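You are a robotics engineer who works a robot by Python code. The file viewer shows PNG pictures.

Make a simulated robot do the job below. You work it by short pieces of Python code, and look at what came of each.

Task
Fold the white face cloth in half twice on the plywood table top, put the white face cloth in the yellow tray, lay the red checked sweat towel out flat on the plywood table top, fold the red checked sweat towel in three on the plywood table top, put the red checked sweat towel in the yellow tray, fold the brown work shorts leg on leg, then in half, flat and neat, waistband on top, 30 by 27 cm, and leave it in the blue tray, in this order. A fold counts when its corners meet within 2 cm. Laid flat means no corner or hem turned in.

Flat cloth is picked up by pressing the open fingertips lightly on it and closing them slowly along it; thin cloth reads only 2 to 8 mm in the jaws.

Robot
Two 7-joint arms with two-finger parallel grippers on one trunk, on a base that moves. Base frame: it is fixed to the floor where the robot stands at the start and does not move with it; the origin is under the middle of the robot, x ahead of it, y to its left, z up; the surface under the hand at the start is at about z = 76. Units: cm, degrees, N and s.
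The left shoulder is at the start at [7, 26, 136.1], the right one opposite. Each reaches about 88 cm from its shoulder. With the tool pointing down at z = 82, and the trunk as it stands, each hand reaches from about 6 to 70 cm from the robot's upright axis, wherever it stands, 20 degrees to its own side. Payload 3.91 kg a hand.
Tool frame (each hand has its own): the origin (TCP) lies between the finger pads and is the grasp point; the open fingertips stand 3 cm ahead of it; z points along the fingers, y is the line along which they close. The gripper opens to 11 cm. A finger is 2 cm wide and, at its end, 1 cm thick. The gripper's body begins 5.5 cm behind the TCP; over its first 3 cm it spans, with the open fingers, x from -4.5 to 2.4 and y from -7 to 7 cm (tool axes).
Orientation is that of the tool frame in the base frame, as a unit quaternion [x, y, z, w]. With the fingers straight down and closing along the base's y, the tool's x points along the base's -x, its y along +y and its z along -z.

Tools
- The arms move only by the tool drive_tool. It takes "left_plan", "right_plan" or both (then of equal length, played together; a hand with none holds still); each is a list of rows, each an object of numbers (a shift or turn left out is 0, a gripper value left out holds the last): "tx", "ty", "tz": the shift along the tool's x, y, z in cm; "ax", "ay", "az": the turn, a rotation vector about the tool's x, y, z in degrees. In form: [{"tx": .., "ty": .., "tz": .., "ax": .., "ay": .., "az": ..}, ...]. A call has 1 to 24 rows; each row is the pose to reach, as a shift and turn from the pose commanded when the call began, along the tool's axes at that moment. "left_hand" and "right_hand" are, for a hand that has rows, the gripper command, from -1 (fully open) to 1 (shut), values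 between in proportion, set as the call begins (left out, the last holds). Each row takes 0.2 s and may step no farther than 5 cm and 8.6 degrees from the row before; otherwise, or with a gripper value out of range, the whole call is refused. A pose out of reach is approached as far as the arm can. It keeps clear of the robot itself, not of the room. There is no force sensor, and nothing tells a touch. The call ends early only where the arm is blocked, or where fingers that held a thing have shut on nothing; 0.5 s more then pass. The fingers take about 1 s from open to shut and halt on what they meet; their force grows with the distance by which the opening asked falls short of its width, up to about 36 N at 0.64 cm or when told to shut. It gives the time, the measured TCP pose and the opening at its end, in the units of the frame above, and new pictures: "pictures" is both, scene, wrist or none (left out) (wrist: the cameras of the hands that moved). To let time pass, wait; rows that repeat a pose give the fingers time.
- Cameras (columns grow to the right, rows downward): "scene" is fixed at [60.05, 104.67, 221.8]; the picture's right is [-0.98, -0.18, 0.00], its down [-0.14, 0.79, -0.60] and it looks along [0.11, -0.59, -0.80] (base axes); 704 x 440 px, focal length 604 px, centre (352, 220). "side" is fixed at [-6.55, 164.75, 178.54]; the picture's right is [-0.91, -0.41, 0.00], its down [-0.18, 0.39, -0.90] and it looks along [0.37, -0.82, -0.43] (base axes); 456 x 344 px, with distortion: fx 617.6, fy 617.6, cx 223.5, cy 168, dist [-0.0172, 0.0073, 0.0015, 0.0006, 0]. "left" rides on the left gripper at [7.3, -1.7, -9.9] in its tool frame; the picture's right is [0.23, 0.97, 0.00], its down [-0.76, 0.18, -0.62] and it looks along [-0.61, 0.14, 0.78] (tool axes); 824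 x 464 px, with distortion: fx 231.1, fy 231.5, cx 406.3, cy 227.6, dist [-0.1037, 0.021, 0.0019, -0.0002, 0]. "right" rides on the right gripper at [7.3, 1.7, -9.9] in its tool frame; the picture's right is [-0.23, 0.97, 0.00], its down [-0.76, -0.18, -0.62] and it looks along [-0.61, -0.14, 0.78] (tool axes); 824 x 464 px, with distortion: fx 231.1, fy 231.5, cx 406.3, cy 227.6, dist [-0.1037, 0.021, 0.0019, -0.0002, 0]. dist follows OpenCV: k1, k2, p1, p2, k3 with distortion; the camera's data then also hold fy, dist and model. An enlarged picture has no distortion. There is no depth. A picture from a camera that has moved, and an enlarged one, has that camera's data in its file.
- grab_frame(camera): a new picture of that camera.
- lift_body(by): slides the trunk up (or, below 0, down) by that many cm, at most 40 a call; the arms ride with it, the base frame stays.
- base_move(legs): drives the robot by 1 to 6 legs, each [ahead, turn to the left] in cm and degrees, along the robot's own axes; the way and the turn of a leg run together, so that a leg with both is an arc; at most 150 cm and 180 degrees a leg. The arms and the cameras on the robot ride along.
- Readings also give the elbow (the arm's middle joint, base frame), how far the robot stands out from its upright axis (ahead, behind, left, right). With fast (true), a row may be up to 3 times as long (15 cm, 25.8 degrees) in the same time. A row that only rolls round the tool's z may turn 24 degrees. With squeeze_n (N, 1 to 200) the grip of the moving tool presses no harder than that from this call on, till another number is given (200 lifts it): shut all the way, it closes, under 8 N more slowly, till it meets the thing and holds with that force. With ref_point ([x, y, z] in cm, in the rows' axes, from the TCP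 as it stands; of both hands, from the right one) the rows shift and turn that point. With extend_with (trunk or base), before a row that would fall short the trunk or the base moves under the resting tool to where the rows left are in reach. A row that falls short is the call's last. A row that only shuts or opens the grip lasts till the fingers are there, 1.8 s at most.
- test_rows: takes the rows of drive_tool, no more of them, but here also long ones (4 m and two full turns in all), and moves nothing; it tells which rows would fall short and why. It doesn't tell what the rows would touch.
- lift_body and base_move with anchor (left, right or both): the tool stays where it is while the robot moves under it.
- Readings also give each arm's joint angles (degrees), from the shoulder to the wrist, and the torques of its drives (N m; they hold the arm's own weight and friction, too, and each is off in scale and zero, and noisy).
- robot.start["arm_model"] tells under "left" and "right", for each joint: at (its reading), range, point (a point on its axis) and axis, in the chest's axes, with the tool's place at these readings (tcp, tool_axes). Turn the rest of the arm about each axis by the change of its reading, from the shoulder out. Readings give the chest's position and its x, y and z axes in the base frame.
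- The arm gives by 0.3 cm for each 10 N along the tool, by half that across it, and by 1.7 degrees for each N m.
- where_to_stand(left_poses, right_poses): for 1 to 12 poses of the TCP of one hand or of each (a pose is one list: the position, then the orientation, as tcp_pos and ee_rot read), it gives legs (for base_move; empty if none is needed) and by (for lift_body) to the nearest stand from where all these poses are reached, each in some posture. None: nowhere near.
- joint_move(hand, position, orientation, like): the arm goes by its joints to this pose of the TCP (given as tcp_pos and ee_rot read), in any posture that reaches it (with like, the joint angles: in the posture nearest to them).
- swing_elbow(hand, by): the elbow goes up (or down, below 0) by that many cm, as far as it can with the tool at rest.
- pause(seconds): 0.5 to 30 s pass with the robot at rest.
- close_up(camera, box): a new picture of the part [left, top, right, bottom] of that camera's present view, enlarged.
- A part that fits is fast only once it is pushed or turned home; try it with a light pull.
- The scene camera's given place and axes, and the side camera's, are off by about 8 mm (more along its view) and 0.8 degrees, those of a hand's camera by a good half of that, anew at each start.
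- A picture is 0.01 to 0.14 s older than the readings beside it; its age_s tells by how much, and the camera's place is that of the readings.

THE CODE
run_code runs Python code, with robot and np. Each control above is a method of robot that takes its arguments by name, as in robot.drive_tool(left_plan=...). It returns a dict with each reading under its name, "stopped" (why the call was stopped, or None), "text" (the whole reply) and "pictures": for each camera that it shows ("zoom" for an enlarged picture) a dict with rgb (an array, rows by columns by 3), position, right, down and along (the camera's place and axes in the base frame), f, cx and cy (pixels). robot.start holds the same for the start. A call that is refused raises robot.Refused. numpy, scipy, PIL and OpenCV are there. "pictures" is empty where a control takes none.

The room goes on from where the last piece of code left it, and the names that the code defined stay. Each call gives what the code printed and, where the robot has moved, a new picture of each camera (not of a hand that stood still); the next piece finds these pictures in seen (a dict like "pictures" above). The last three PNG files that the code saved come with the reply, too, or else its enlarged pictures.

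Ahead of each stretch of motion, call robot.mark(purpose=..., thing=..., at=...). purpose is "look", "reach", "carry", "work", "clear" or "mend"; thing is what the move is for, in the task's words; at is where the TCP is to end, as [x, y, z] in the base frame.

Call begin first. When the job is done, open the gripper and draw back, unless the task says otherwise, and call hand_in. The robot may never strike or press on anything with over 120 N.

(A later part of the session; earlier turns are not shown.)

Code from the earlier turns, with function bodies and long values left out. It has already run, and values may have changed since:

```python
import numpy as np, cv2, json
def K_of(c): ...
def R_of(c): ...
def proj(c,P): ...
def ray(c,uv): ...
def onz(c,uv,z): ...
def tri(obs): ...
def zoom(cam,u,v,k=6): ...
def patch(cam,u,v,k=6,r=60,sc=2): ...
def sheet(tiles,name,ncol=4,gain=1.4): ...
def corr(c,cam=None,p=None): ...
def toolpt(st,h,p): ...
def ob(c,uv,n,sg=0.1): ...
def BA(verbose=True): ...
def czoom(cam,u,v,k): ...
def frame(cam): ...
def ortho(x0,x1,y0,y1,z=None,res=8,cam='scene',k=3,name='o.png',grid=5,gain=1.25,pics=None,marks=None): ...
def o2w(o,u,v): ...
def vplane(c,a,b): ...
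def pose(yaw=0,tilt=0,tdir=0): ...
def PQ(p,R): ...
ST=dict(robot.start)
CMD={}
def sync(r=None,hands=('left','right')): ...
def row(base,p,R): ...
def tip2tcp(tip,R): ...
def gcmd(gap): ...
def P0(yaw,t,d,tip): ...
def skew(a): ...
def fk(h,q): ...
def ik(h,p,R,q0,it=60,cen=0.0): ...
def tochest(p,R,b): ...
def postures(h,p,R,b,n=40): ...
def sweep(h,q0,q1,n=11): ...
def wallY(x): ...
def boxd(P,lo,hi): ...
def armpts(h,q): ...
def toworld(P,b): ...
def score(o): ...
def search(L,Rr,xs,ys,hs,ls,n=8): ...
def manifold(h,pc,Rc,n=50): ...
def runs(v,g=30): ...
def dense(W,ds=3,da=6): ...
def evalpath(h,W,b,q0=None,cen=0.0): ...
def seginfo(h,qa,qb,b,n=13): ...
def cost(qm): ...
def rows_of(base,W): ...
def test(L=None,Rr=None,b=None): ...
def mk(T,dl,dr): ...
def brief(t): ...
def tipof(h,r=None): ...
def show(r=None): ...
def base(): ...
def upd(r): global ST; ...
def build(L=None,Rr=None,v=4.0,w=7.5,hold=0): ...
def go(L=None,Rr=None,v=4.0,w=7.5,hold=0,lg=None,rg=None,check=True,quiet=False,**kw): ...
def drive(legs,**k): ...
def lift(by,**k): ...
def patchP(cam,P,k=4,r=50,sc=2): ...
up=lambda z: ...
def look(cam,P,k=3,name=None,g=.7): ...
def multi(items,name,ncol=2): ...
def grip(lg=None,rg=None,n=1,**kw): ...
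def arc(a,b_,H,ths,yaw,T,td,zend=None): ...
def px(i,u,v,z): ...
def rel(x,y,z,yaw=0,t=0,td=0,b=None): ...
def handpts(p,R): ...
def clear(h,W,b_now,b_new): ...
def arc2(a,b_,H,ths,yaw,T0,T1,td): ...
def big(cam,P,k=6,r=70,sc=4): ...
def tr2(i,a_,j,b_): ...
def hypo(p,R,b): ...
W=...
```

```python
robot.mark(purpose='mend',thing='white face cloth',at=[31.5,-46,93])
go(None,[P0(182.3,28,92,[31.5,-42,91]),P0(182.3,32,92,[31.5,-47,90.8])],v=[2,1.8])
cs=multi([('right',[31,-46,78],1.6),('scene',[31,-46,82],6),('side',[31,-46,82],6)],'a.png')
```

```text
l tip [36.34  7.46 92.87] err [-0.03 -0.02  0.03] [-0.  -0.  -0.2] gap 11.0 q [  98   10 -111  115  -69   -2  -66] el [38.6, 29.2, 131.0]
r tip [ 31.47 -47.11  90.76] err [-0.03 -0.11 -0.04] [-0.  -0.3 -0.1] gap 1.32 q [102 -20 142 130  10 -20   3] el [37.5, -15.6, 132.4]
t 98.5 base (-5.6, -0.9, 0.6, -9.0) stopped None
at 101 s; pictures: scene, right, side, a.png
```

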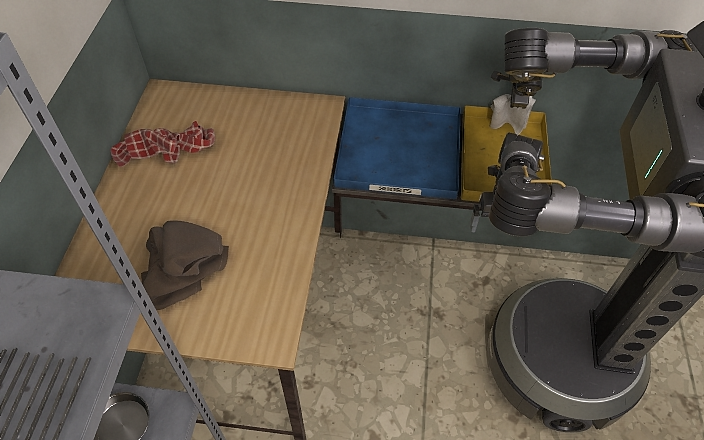

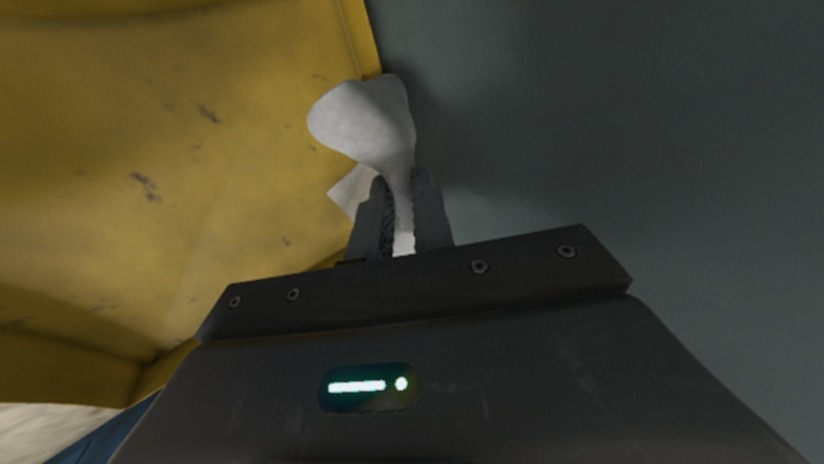

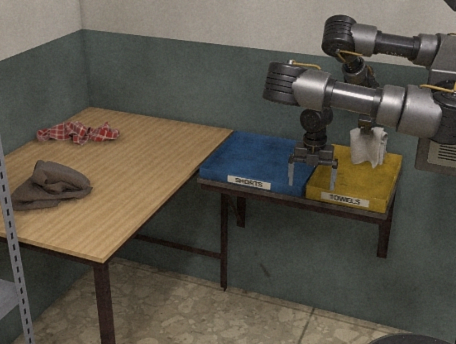

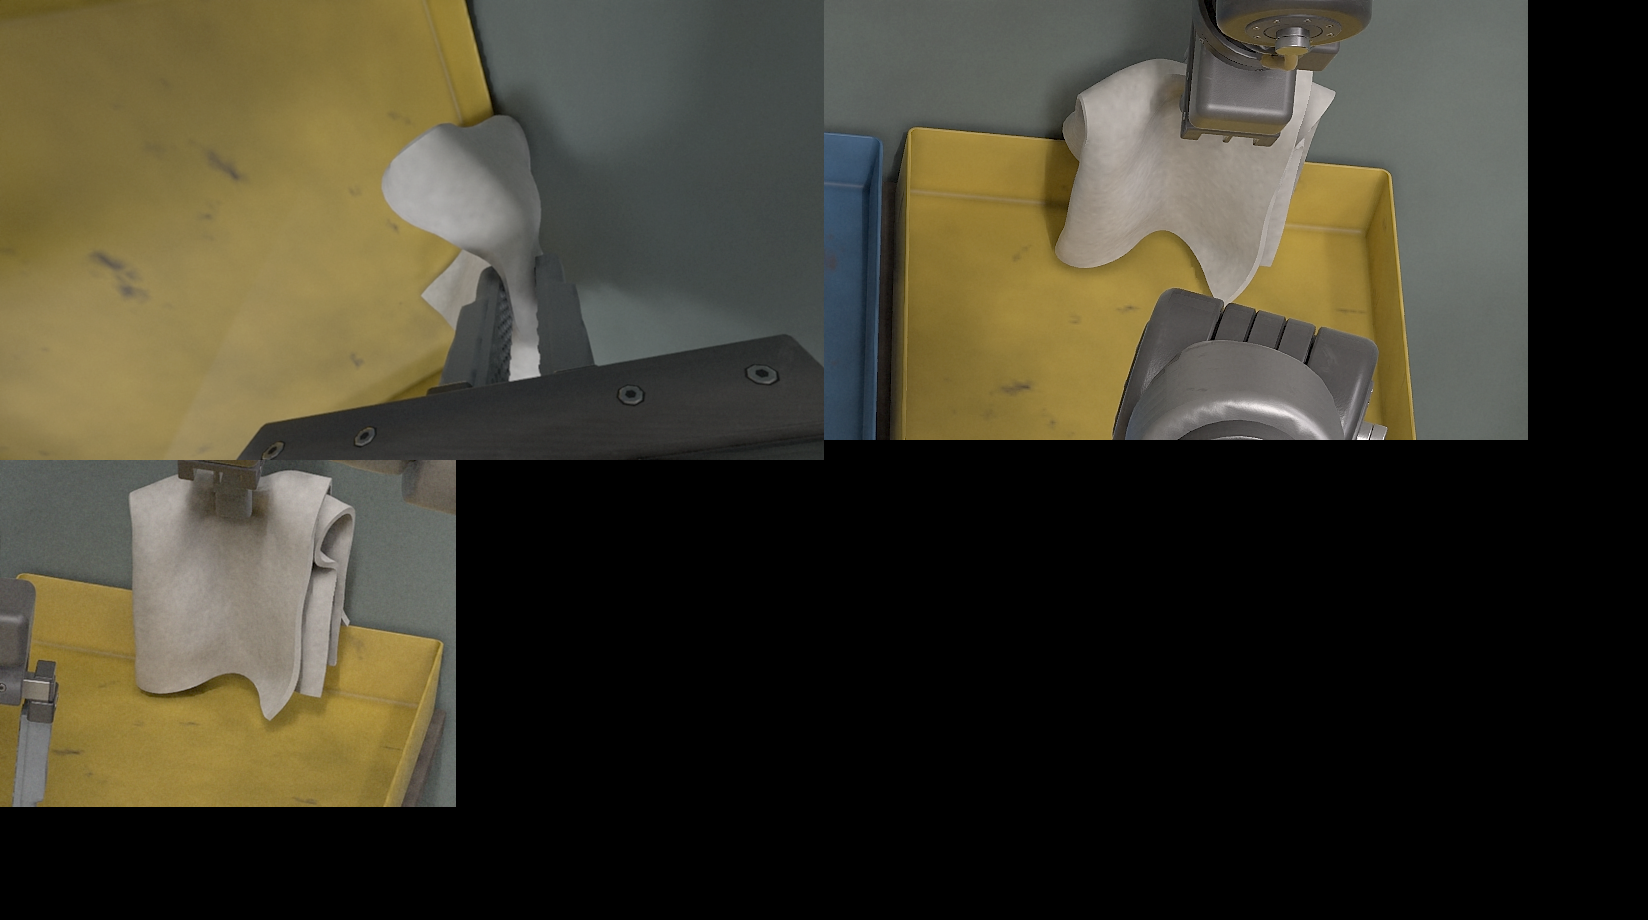

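```python
print(tr2(0,(422,295),2,(270,719)), tr2(1,(1085,267),2,(160,693)), tr2(1,(1270,265),2,(320,696)))
```

```text
(array([ 27.39, -44.26,  77.67]), 0.14) (array([ 34.97, -47.1 ,  76.6 ]), 0.03) (array([ 25.09, -47.08,  78.46]), 0.04)
at 101 s; pictures: none, as the robot has not moved
```

```python
go(None,[P0(182.3,32,92,[31.5,-47,89.3]),P0(182.3,30,92,[31.5,-45,88.7]),P0(182.3,26,92,[31.5,-40,88.2])],v=[1.2,1.2,1.3])
cs=multi([('right',[31,-44,78],1.6),('scene',[31,-44,81],6),('side',[31,-44,81],6)],'a.png')
```

```text
NOT MOVED 7 right hand would fall short: row 7 (row 7: joint 2, 3 at its end (1 is at the shoulder); short by 1.4 cm and 1.0 degrees; another posture of the arm reaches the last pose; with extend_with the robot looks for a place from which the rows are in reach)
Traceback (most recent call last):
  File "code60", line 2, in <module>
    go(None,[P0(182.3,32,92,[31.5,-47,89.3]),P0(182.3,30,92,[31.5,-45,88.7]),P0(182.3,26,92,[31.5,-40,88.2])],v=[1.2,1.2,1.3])
    ~~^^^^^^^^^^^^^^^^^^^^^^^^^^^^^^^^^^^^^^^^^^^^^^^^^^^^^^^^^^^^^^^^^^^^^^^^^^^^^^^^^^^^^^^^^^^^^^^^^^^^^^^^^^^^^^^^^^^^^^^^
  File "code18", line 33, in go
    if 'short' in t: print('NOT MOVED',N,t); raise RuntimeError('short')
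                                             ^^^^^^^^^^^^^^^^^^^^^^^^^^^
RuntimeError: short
at 101 s; pictures: scene, side
```

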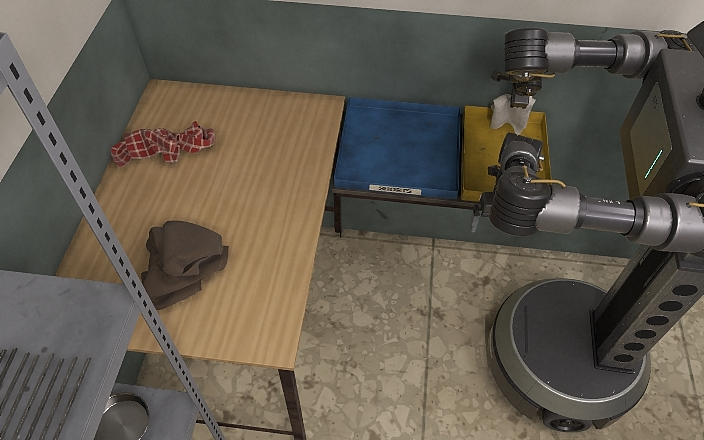

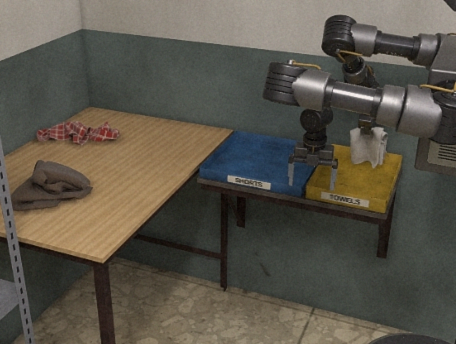

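```python
W=[P0(182.3,32,92,[31.5,-47,89.3]),P0(182.3,30,92,[31.5,-45,88.7]),P0(182.3,26,92,[31.5,-40,88.2]),P0(182.3,24,92,[31.5,-35,84]),P0(182.3,14,92,[31.5,-31,77.3])]
for hd in(8,12,16):
    bt=(-5.6,-0.9,hd,-9); t=brief(test(None,W,bt)); print(hd,t,score(evalpath('right',W,bt,q0=ST['right_joint angles'])))
```

```text
8 r:row 4 (row 4: joint 2, 3 at its end ; short by 0.8 cm and 0.0  (0.6, 0, 12, 16)
12 every row is in reach (0.0, 0, 12, 17)
16 every row is in reach (0.0, 0, 12, 18)
at 101 s; pictures: scene, side
```

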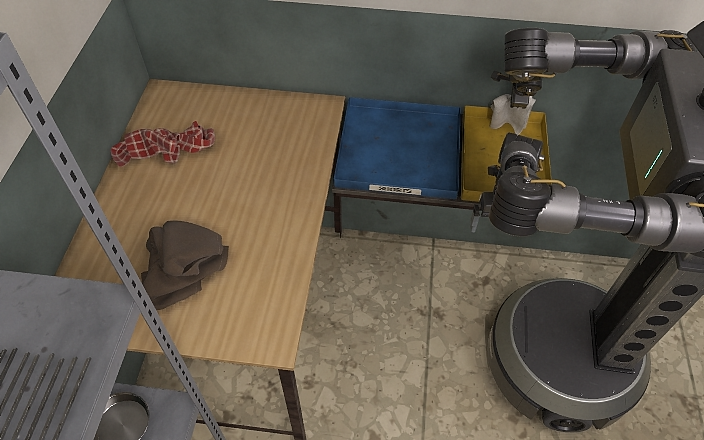

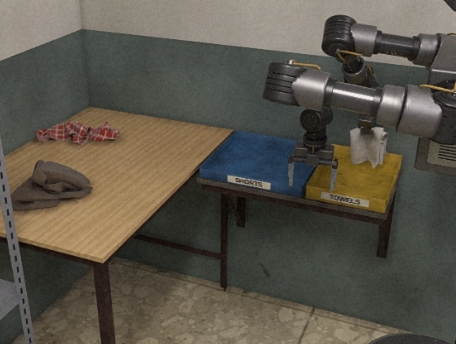

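```python
robot.mark(purpose='carry',thing='white face cloth',at=[31.5,-33,80.2])
drive([[0,14]],anchor='right')
go(None,W[:3],v=[1.2,1.2,1.3])
cs=multi([('right',[31,-44,78],1.6),('scene',[31,-44,81],6),('side',[31,-44,81],6)],'a.png')
```

```text
l tip [33.13 17.25 92.9 ] err [0. 0. 0.] [0. 0. 0.] gap 11.0 q [  97   10 -111  115  -69   -2  -66] el [30.1, 39.0, 130.9]
r tip [ 31.26 -47.24  90.75] err [0. 0. 0.] [0. 0. 0.] gap 1.32 q [ 98   0 137 138  13 -34  -4] el [44.7, -17.3, 130.1]
t 103.7 base (-5.6, -0.9, 14.3, -9.0) stopped None
l tip [33.12 17.28 92.89] err [-0.01  0.03 -0.01] [0. 0. 0.] gap 11.0 q [  97   10 -111  115  -69   -2  -66] el [30.2, 39.0, 130.9]
r tip [ 31.5  -39.97  88.26] err [-0.    0.02  0.06] [0.2 0.1 0.2] gap 1.32 q [ 94 -12 136 138  23 -32   2] el [42.6, -9.8, 127.6]
t 105.9 base (-5.7, -0.9, 14.3, -8.9) stopped None
at 106 s; pictures: scene, right, left, side, a.png
```

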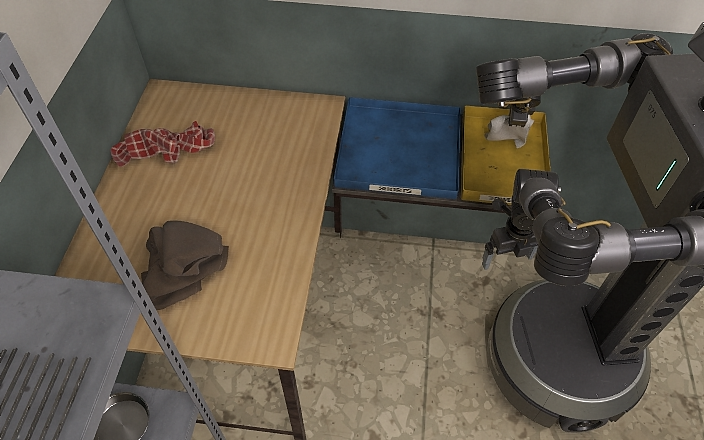

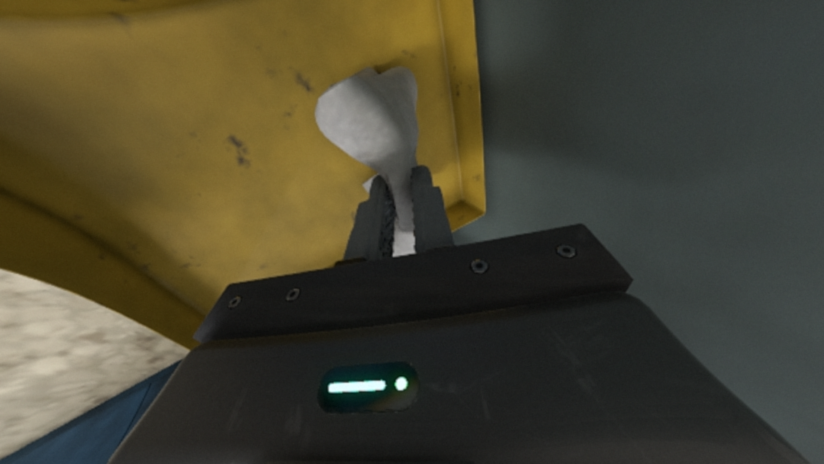

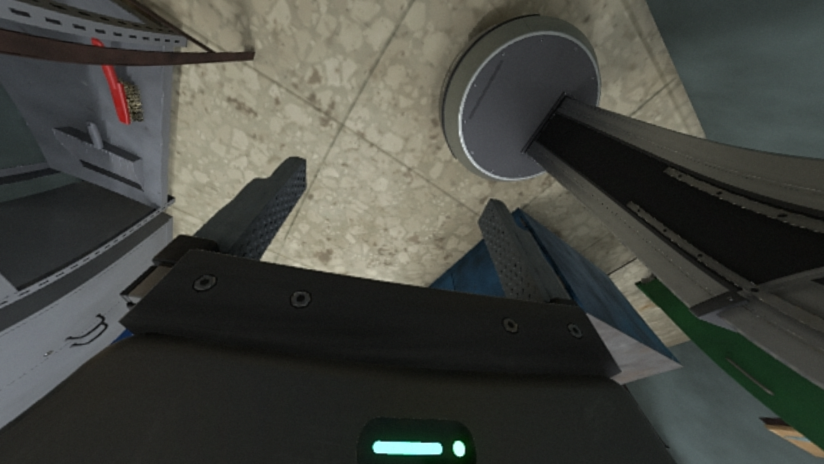

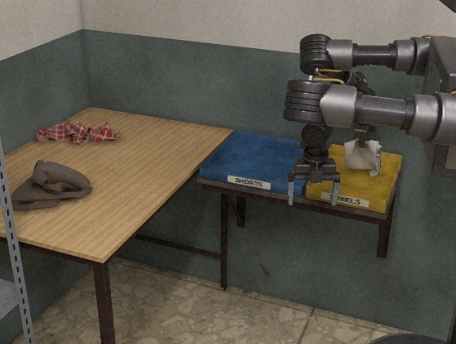

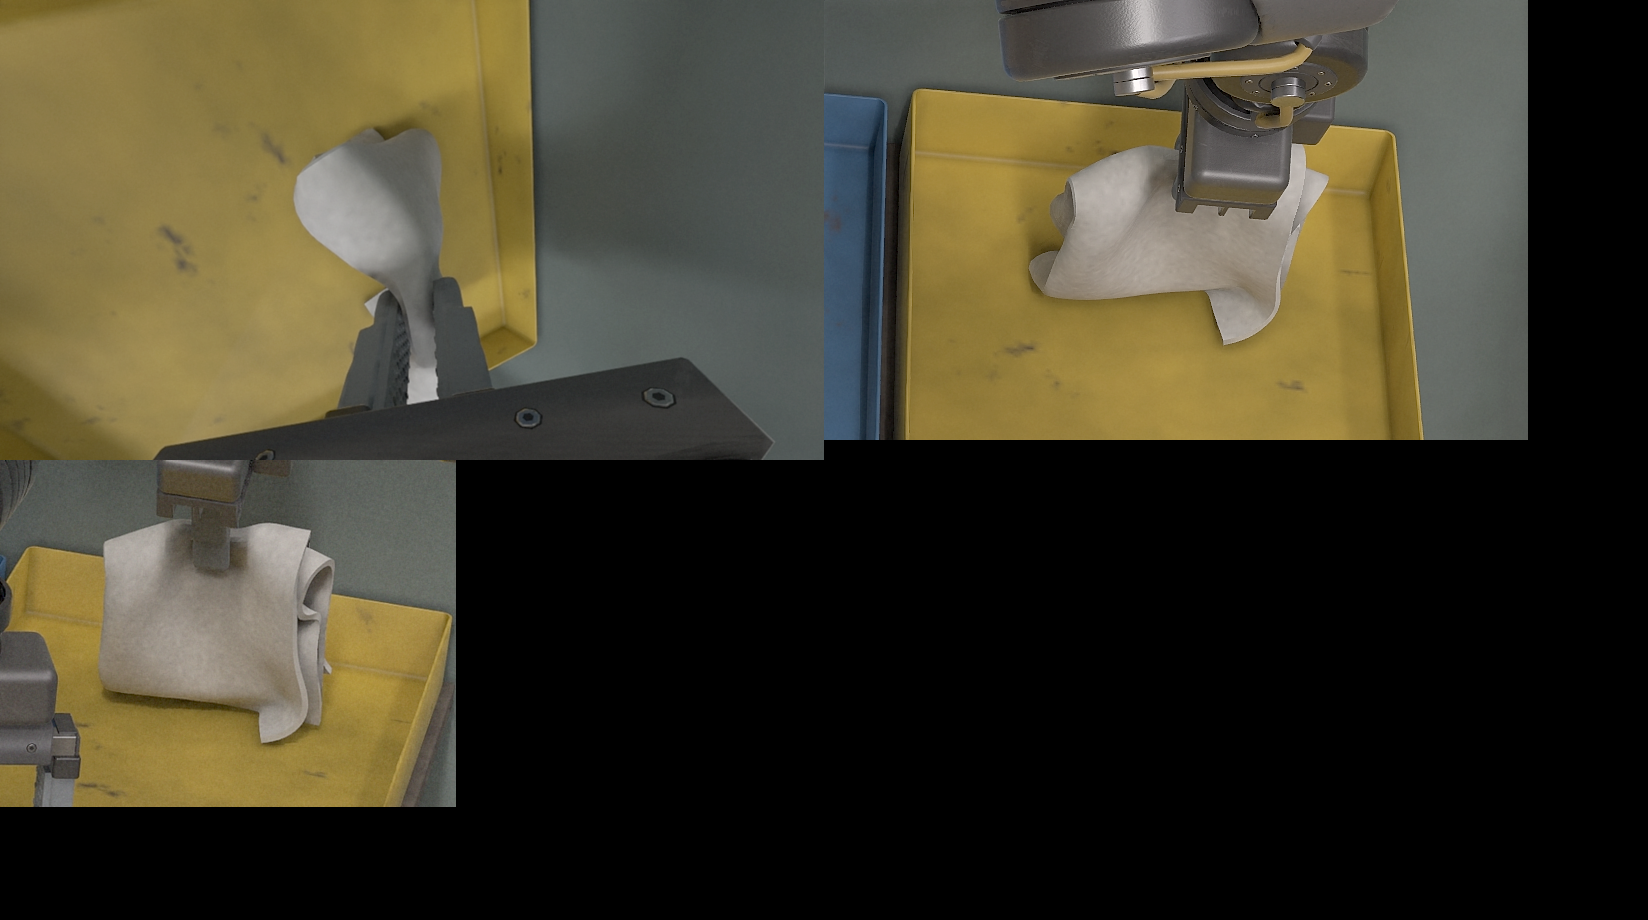

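```python
def PT(yaw,tx,ty,tip):
    """hand body leaning tx deg toward +x and ty deg toward +y"""
    return P0(yaw,float(np.hypot(tx,ty)),float(np.degrees(np.arctan2(ty,tx))),tip)
W=[P0(182.3,24,92,[32,-40,96]),PT(230,-5,14,[44,-42,96.5]),PT(272.3,-15,8,[53,-42.5,96]),PT(272.3,-20,8,[51,-42.5,90.8]),PT(272.3,-25,8,[45,-42.6,89.8]),PT(272.3,-25,8,[39,-42.8,85]),PT(272.3,-22,8,[33,-43,80]),PT(272.3,-16,8,[29,-43.2,78]),PT(272.3,-13,8,[27,-43.3,77.3])]
print(brief(test(None,W)))
o=evalpath('right',[CMD['right']]+W,base(),q0=ST['right_joint angles']); print(score(o)); print([ (x['q'].round(0),round(x['wall'])) for x in o[::5]])
```

```text
r:row 1 (row 1: joint 3, 4 at its end ; short by 1.1 cm and 1.0 
(0.4, 0, 9, 18)
[(array([ 94., -12., 136., 138.,  23., -31.,   3.]), 18), (array([121.,   4., 147., 141.,   5., -21., -22.]), 17), (array([126.,  11., 146., 128.,   7.,  -8., -58.]), 14), (array([125.,  14., 145., 119.,  12.,  -6., -85.]), 13), (array([ 121.,   18.,  146.,  114.,   18.,  -13., -108.]), 12), (array([ 112.,   29.,  147.,  128.,   29.,  -42., -127.]), 12), (array([  84.,   31.,  147.,  129.,   62.,  -55., -148.]), 9)]
at 106 s; pictures: scene, side
```

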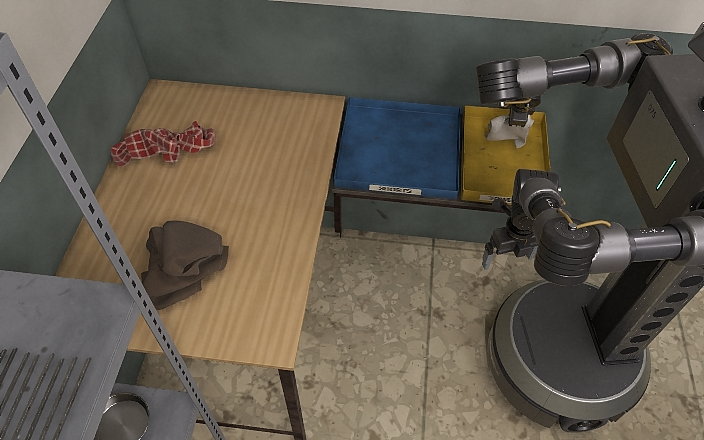

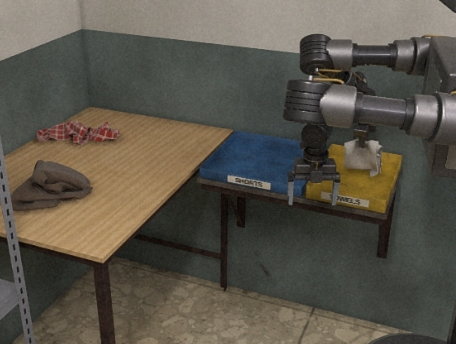

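```python
W=[P0(186,16,92,[34,-40,95]),PT(230,-5,10,[44,-41,96.5]),PT(272.3,-15,5,[53,-41.3,96]),PT(272.3,-20,5,[52,-41.3,91]),PT(272.3,-25,5,[45,-41.5,90]),PT(272.3,-25,5,[40,-41.6,86])]
robot.mark(purpose='mend',thing='white face cloth',at=[39,-41.4,88.7])
go(None,W,v=[2.2,2.5,2.5,2,1.6,1.6])
cs=multi([('right',[45,-41,81],1.6),('scene',[43,-41,83],6),('side',[43,-41,83],6)],'a.png')
```

```text
l tip [33.14 17.26 92.87] err [ 0.01  0.01 -0.03] [0. 0. 0.] gap 11.0 q [  97   10 -111  115  -69   -2  -66] el [30.2, 39.0, 130.9]
r tip [ 39.95 -41.64  85.95] err [-0.05 -0.04 -0.05] [ 0. -0. -0.] gap 0.99 q [  93   20  133  130   67  -47 -137] el [45.1, -30.3, 127.1]
t 113.0 base (-5.6, -0.9, 14.3, -8.8) stopped None
at 113 s; pictures: scene, right, side, a.png
```

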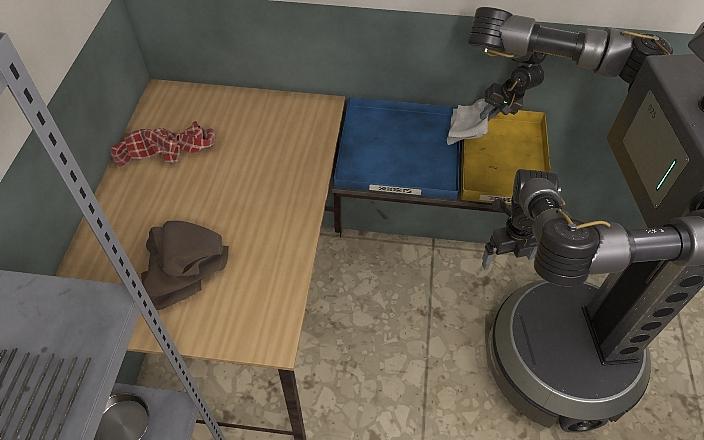

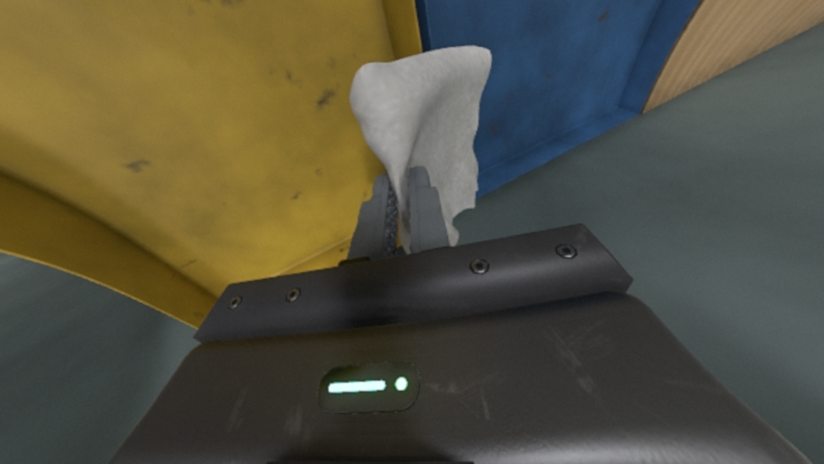

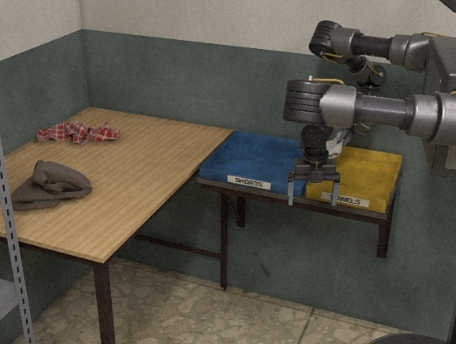

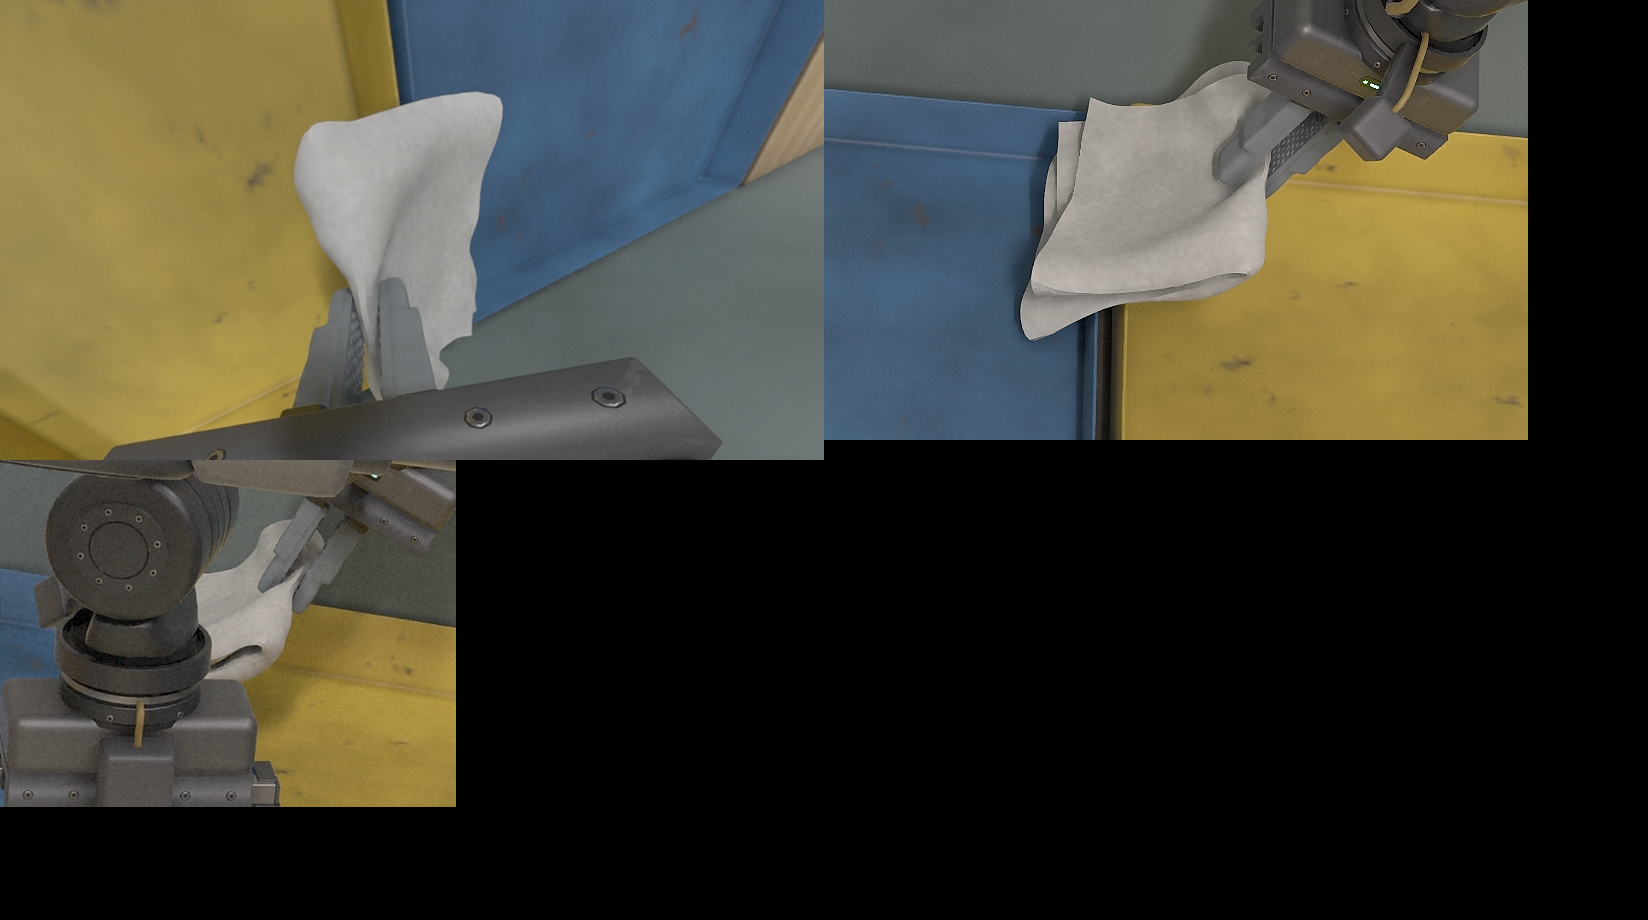

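```python
def wallnow(h='right'):
    pts,p,R=armpts(h,ST[h+'_joint angles']); w=toworld(pts,base()); return round(float((w[:,1]-wallY(w[:,0])).min()),1)
W=[PT(272.3,-22,7,[35.5,-41.6,81]),PT(272.3,-17,8,[31.5,-41.6,78.2]),PT(272.3,-13,8,[28.8,-41.6,77.6])]
o=evalpath('right',[CMD['right']]+W,base(),q0=ST['right_joint angles']); print(wallnow(),score(o))
robot.mark(purpose='carry',thing='white face cloth',at=[28.2,-41.2,80.5])
go(None,W,v=1.6)
print(wallnow())
cs=multi([('right',[35,-41,78],1.6),('scene',[35,-41,79],6),('side',[35,-41,79],6)],'a.png')
```

```text
10.5 (0.0, 6, 11, 23)
l tip [33.1  17.28 92.87] err [-0.03  0.03 -0.03] [0. 0. 0.] gap 11.0 q [  97   10 -111  115  -69   -2  -66] el [30.1, 39.0, 130.9]
r tip [ 28.86 -41.56  77.77] err [0.04 0.05 0.17] [-0.2 -0.3  0.2] gap 1.01 q [  72   14  136  129   70  -54 -132] el [43.1, -27.0, 114.1]
t 115.4 base (-5.7, -0.9, 14.3, -9.0) stopped None
12.2
at 115 s; pictures: scene, right, side, a.png
```

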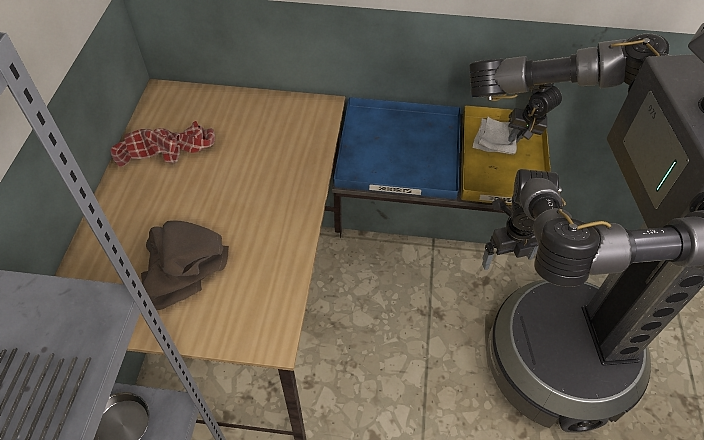

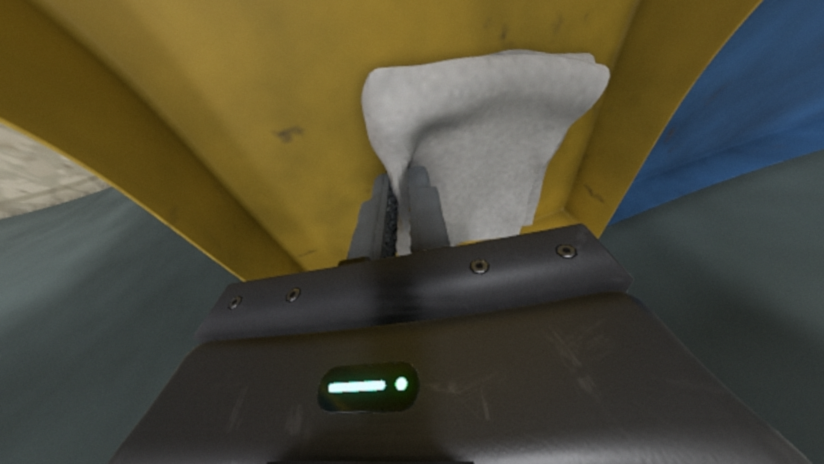

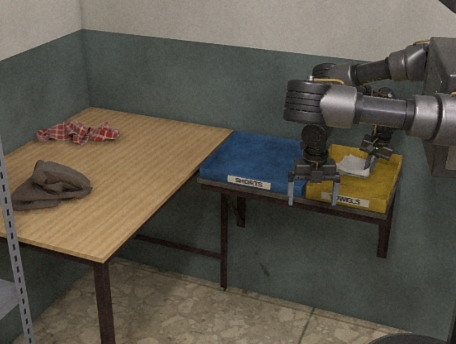

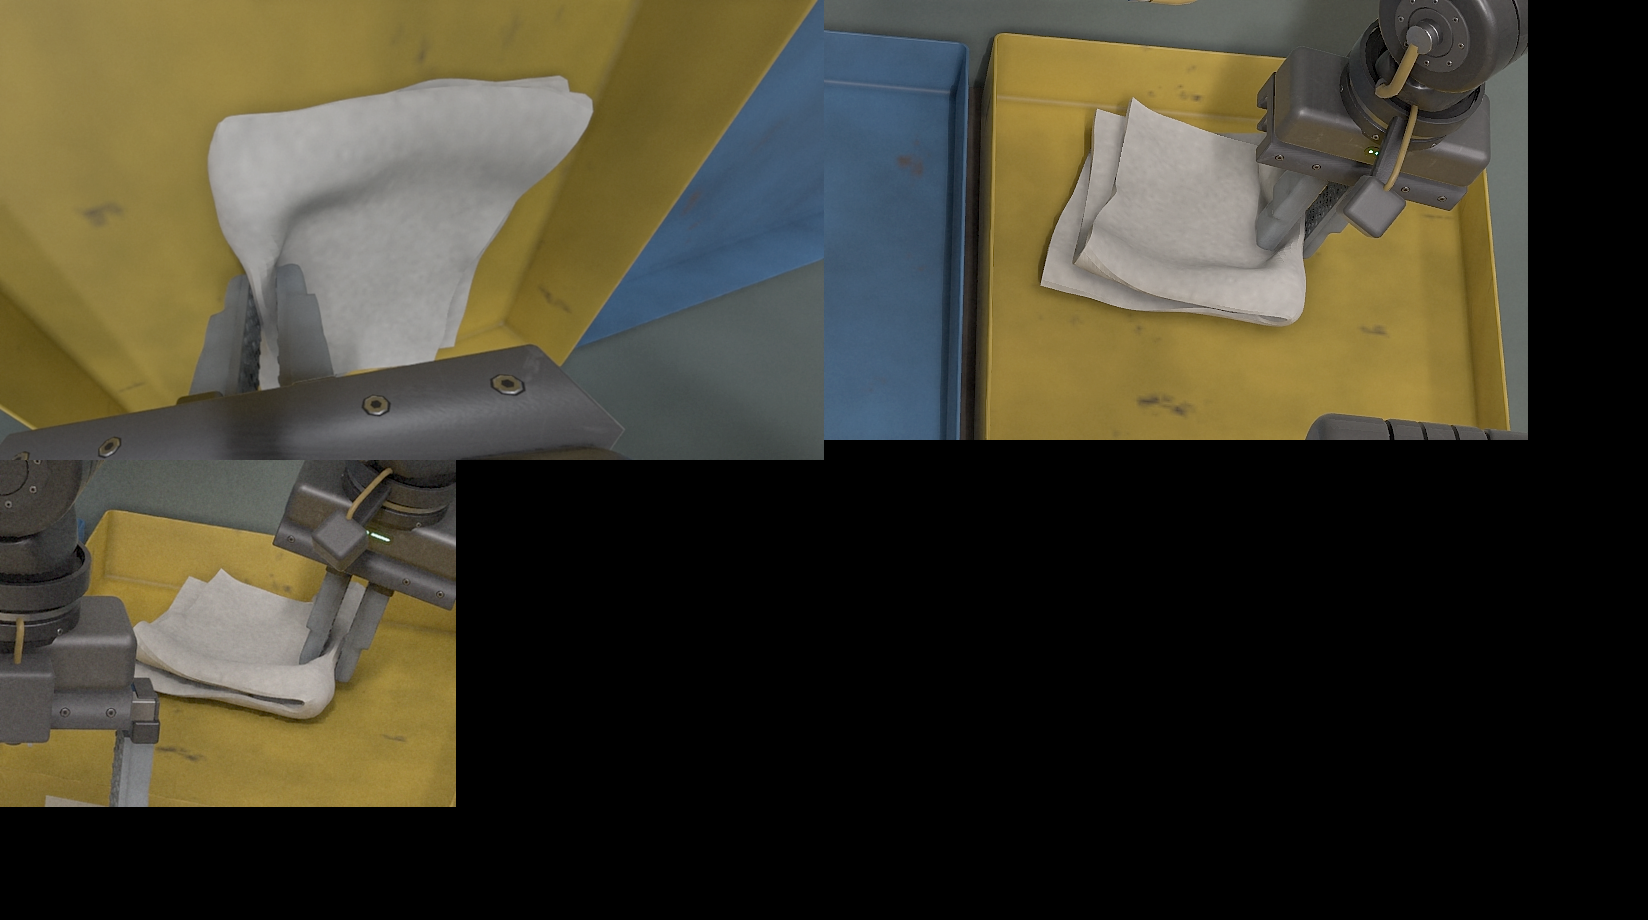

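```python
robot.mark(purpose='clear',thing='white face cloth',at=[29,-40,92])
go(None,[PT(272.3,-12,8,[28.5,-41.6,77.9]),PT(272.3,-10,8,[28,-41.3,81]),PT(262,-3,8,[31,-40,89])],v=[.15,1.5,3],rg=6,squeeze_n=200)
cs=multi([('right',[35,-43,78],2),('scene',[35,-42,78],6),('side',[35,-42,78],6)],'a.png')
```

```text
l tip [33.12 17.27 92.89] err [-0.01  0.02 -0.01] [0. 0. 0.] gap 11.0 q [  98   10 -111  115  -69   -1  -66] el [30.1, 39.0, 130.9]
r tip [ 30.95 -40.01  89.06] err [-0.04 -0.02  0.06] [ 0.1  0.1 -0.1] gap 5.96 q [  91    4  118  141   65  -27 -116] el [45.3, -20.4, 126.4]
t 117.4 base (-5.7, -0.9, 14.3, -9.1) stopped None
at 117 s; pictures: scene, right, side, a.png
```

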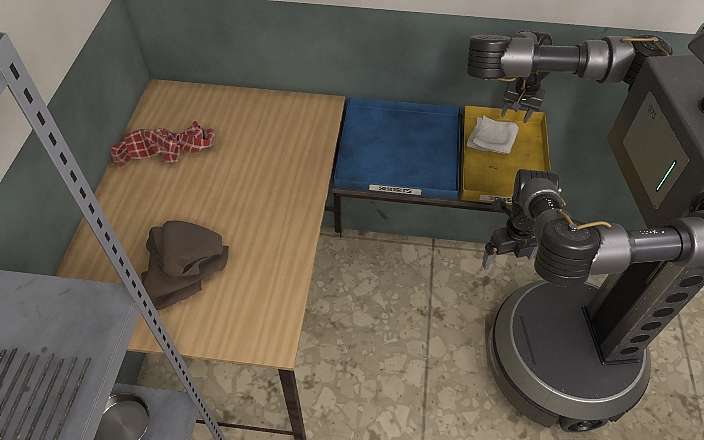

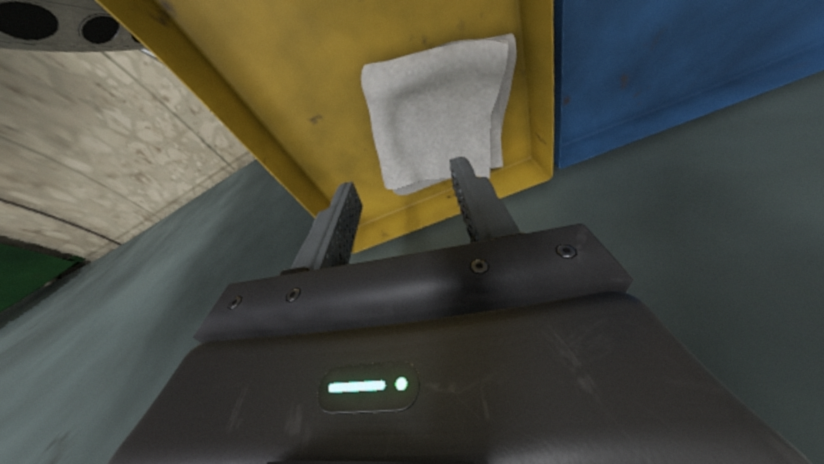

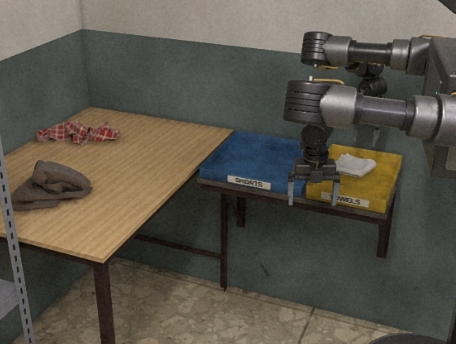

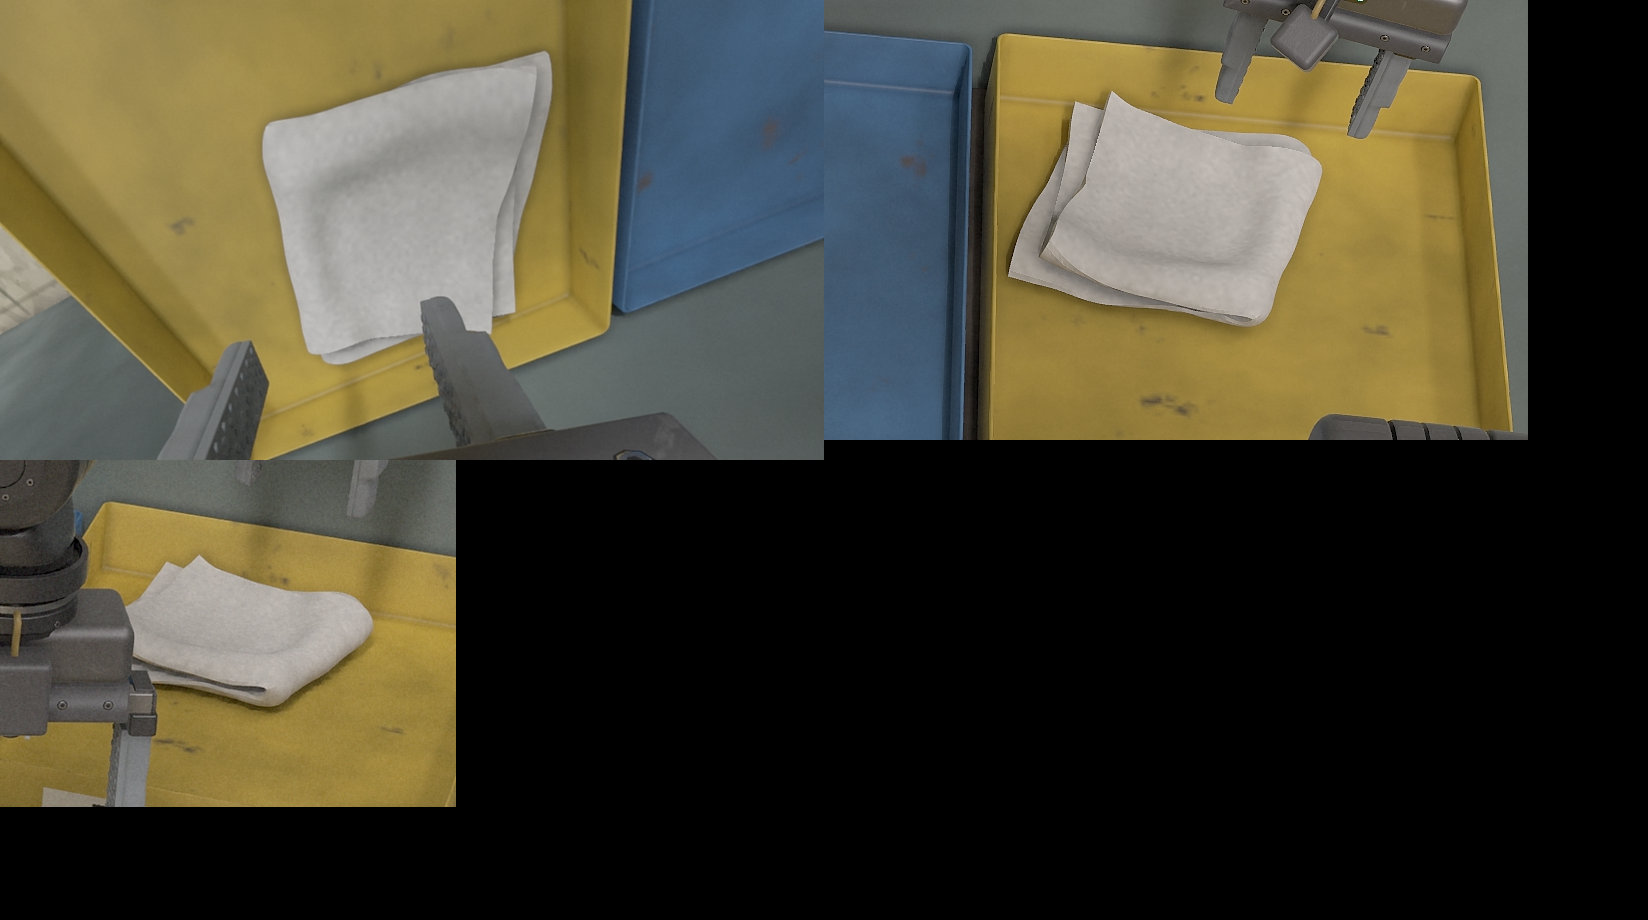

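```python
print('top',tr2(0,(492,333),1,(1112,92)),tr2(1,(1112,92),2,(199,556)),'2nd',tr2(0,(515,312),1,(1075,102)),tr2(1,(1075,102),2,(167,562)))
print('loops',tr2(0,(533,64),1,(1042,257)),tr2(0,(547,53),1,(1009,277)))
TB=[big('scene',[40,-46,77.5]),big('side',[40,-46,77.5]),big('right',[40,-46,77.5],k=6,r=140,sc=2),big('right',[31,-47,77.5],k=6,r=140,sc=2)]
sheet(TB,'a.png',ncol=2,gain=1.3)
```

```text
top (array([ 39.08, -49.89,  79.5 ]), 0.05) (array([ 39.05, -50.53,  78.93]), 0.04) 2nd (array([ 40.98, -49.65,  78.6 ]), 0.08) (array([ 40.98, -50.06,  78.31]), 0.01)
loops (array([ 42.33, -36.86,  79.03]), 0.0) (array([ 43.83, -37.16,  76.92]), 0.05)
at 117 s; pictures: a.png
```

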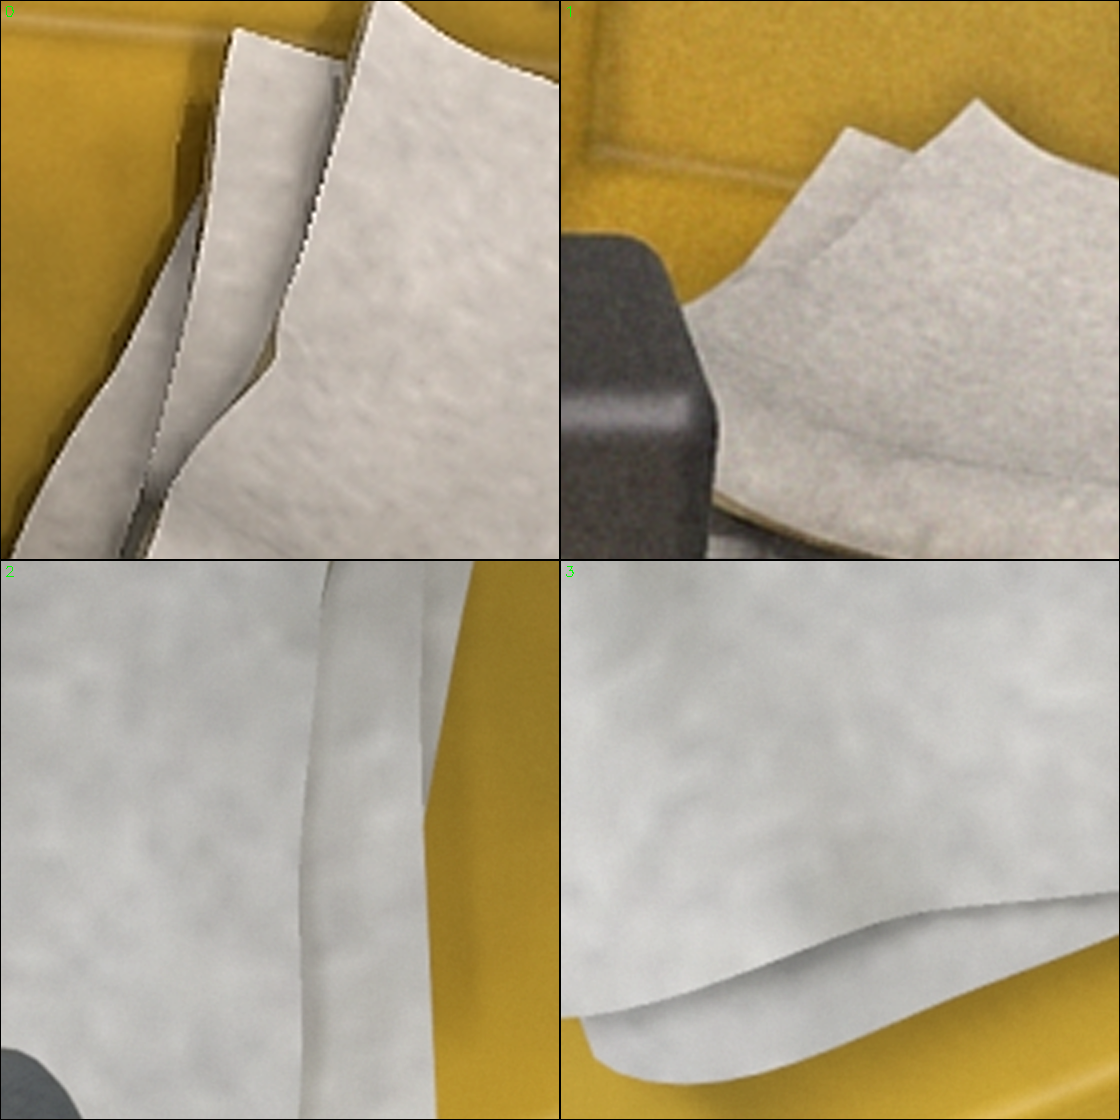

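```python
robot.mark(purpose='look',thing='white face cloth',at=[48,-41,88])
W=[PT(225,0,6,[40,-40,88]),PT(185,3,4,[48.5,-41.5,84.5])]
print(score(evalpath('right',[CMD['right']]+W,base(),q0=ST['right_joint angles'])))
go(None,W,rg=3.5)
cs=multi([('right',[40.5,-48,77.5],6),('right',[40,-43,77.5],3)],'a.png')
```

```text
(0.0, 3, 12, 20)
l tip [33.13 17.26 92.89] err [ 0.    0.01 -0.01] [0. 0. 0.] gap 11.0 q [  97   10 -111  115  -69   -2  -66] el [30.2, 39.0, 130.9]
r tip [ 48.48 -41.49  84.46] err [-0.01  0.01 -0.04] [-0.   0.3 -0.1] gap 3.46 q [ 90   3 120  96  56   1   1] el [45.2, -19.7, 125.9]
t 120.2 base (-5.6, -0.9, 14.3, -8.9) stopped None
at 120 s; pictures: scene, right, side, a.png
```

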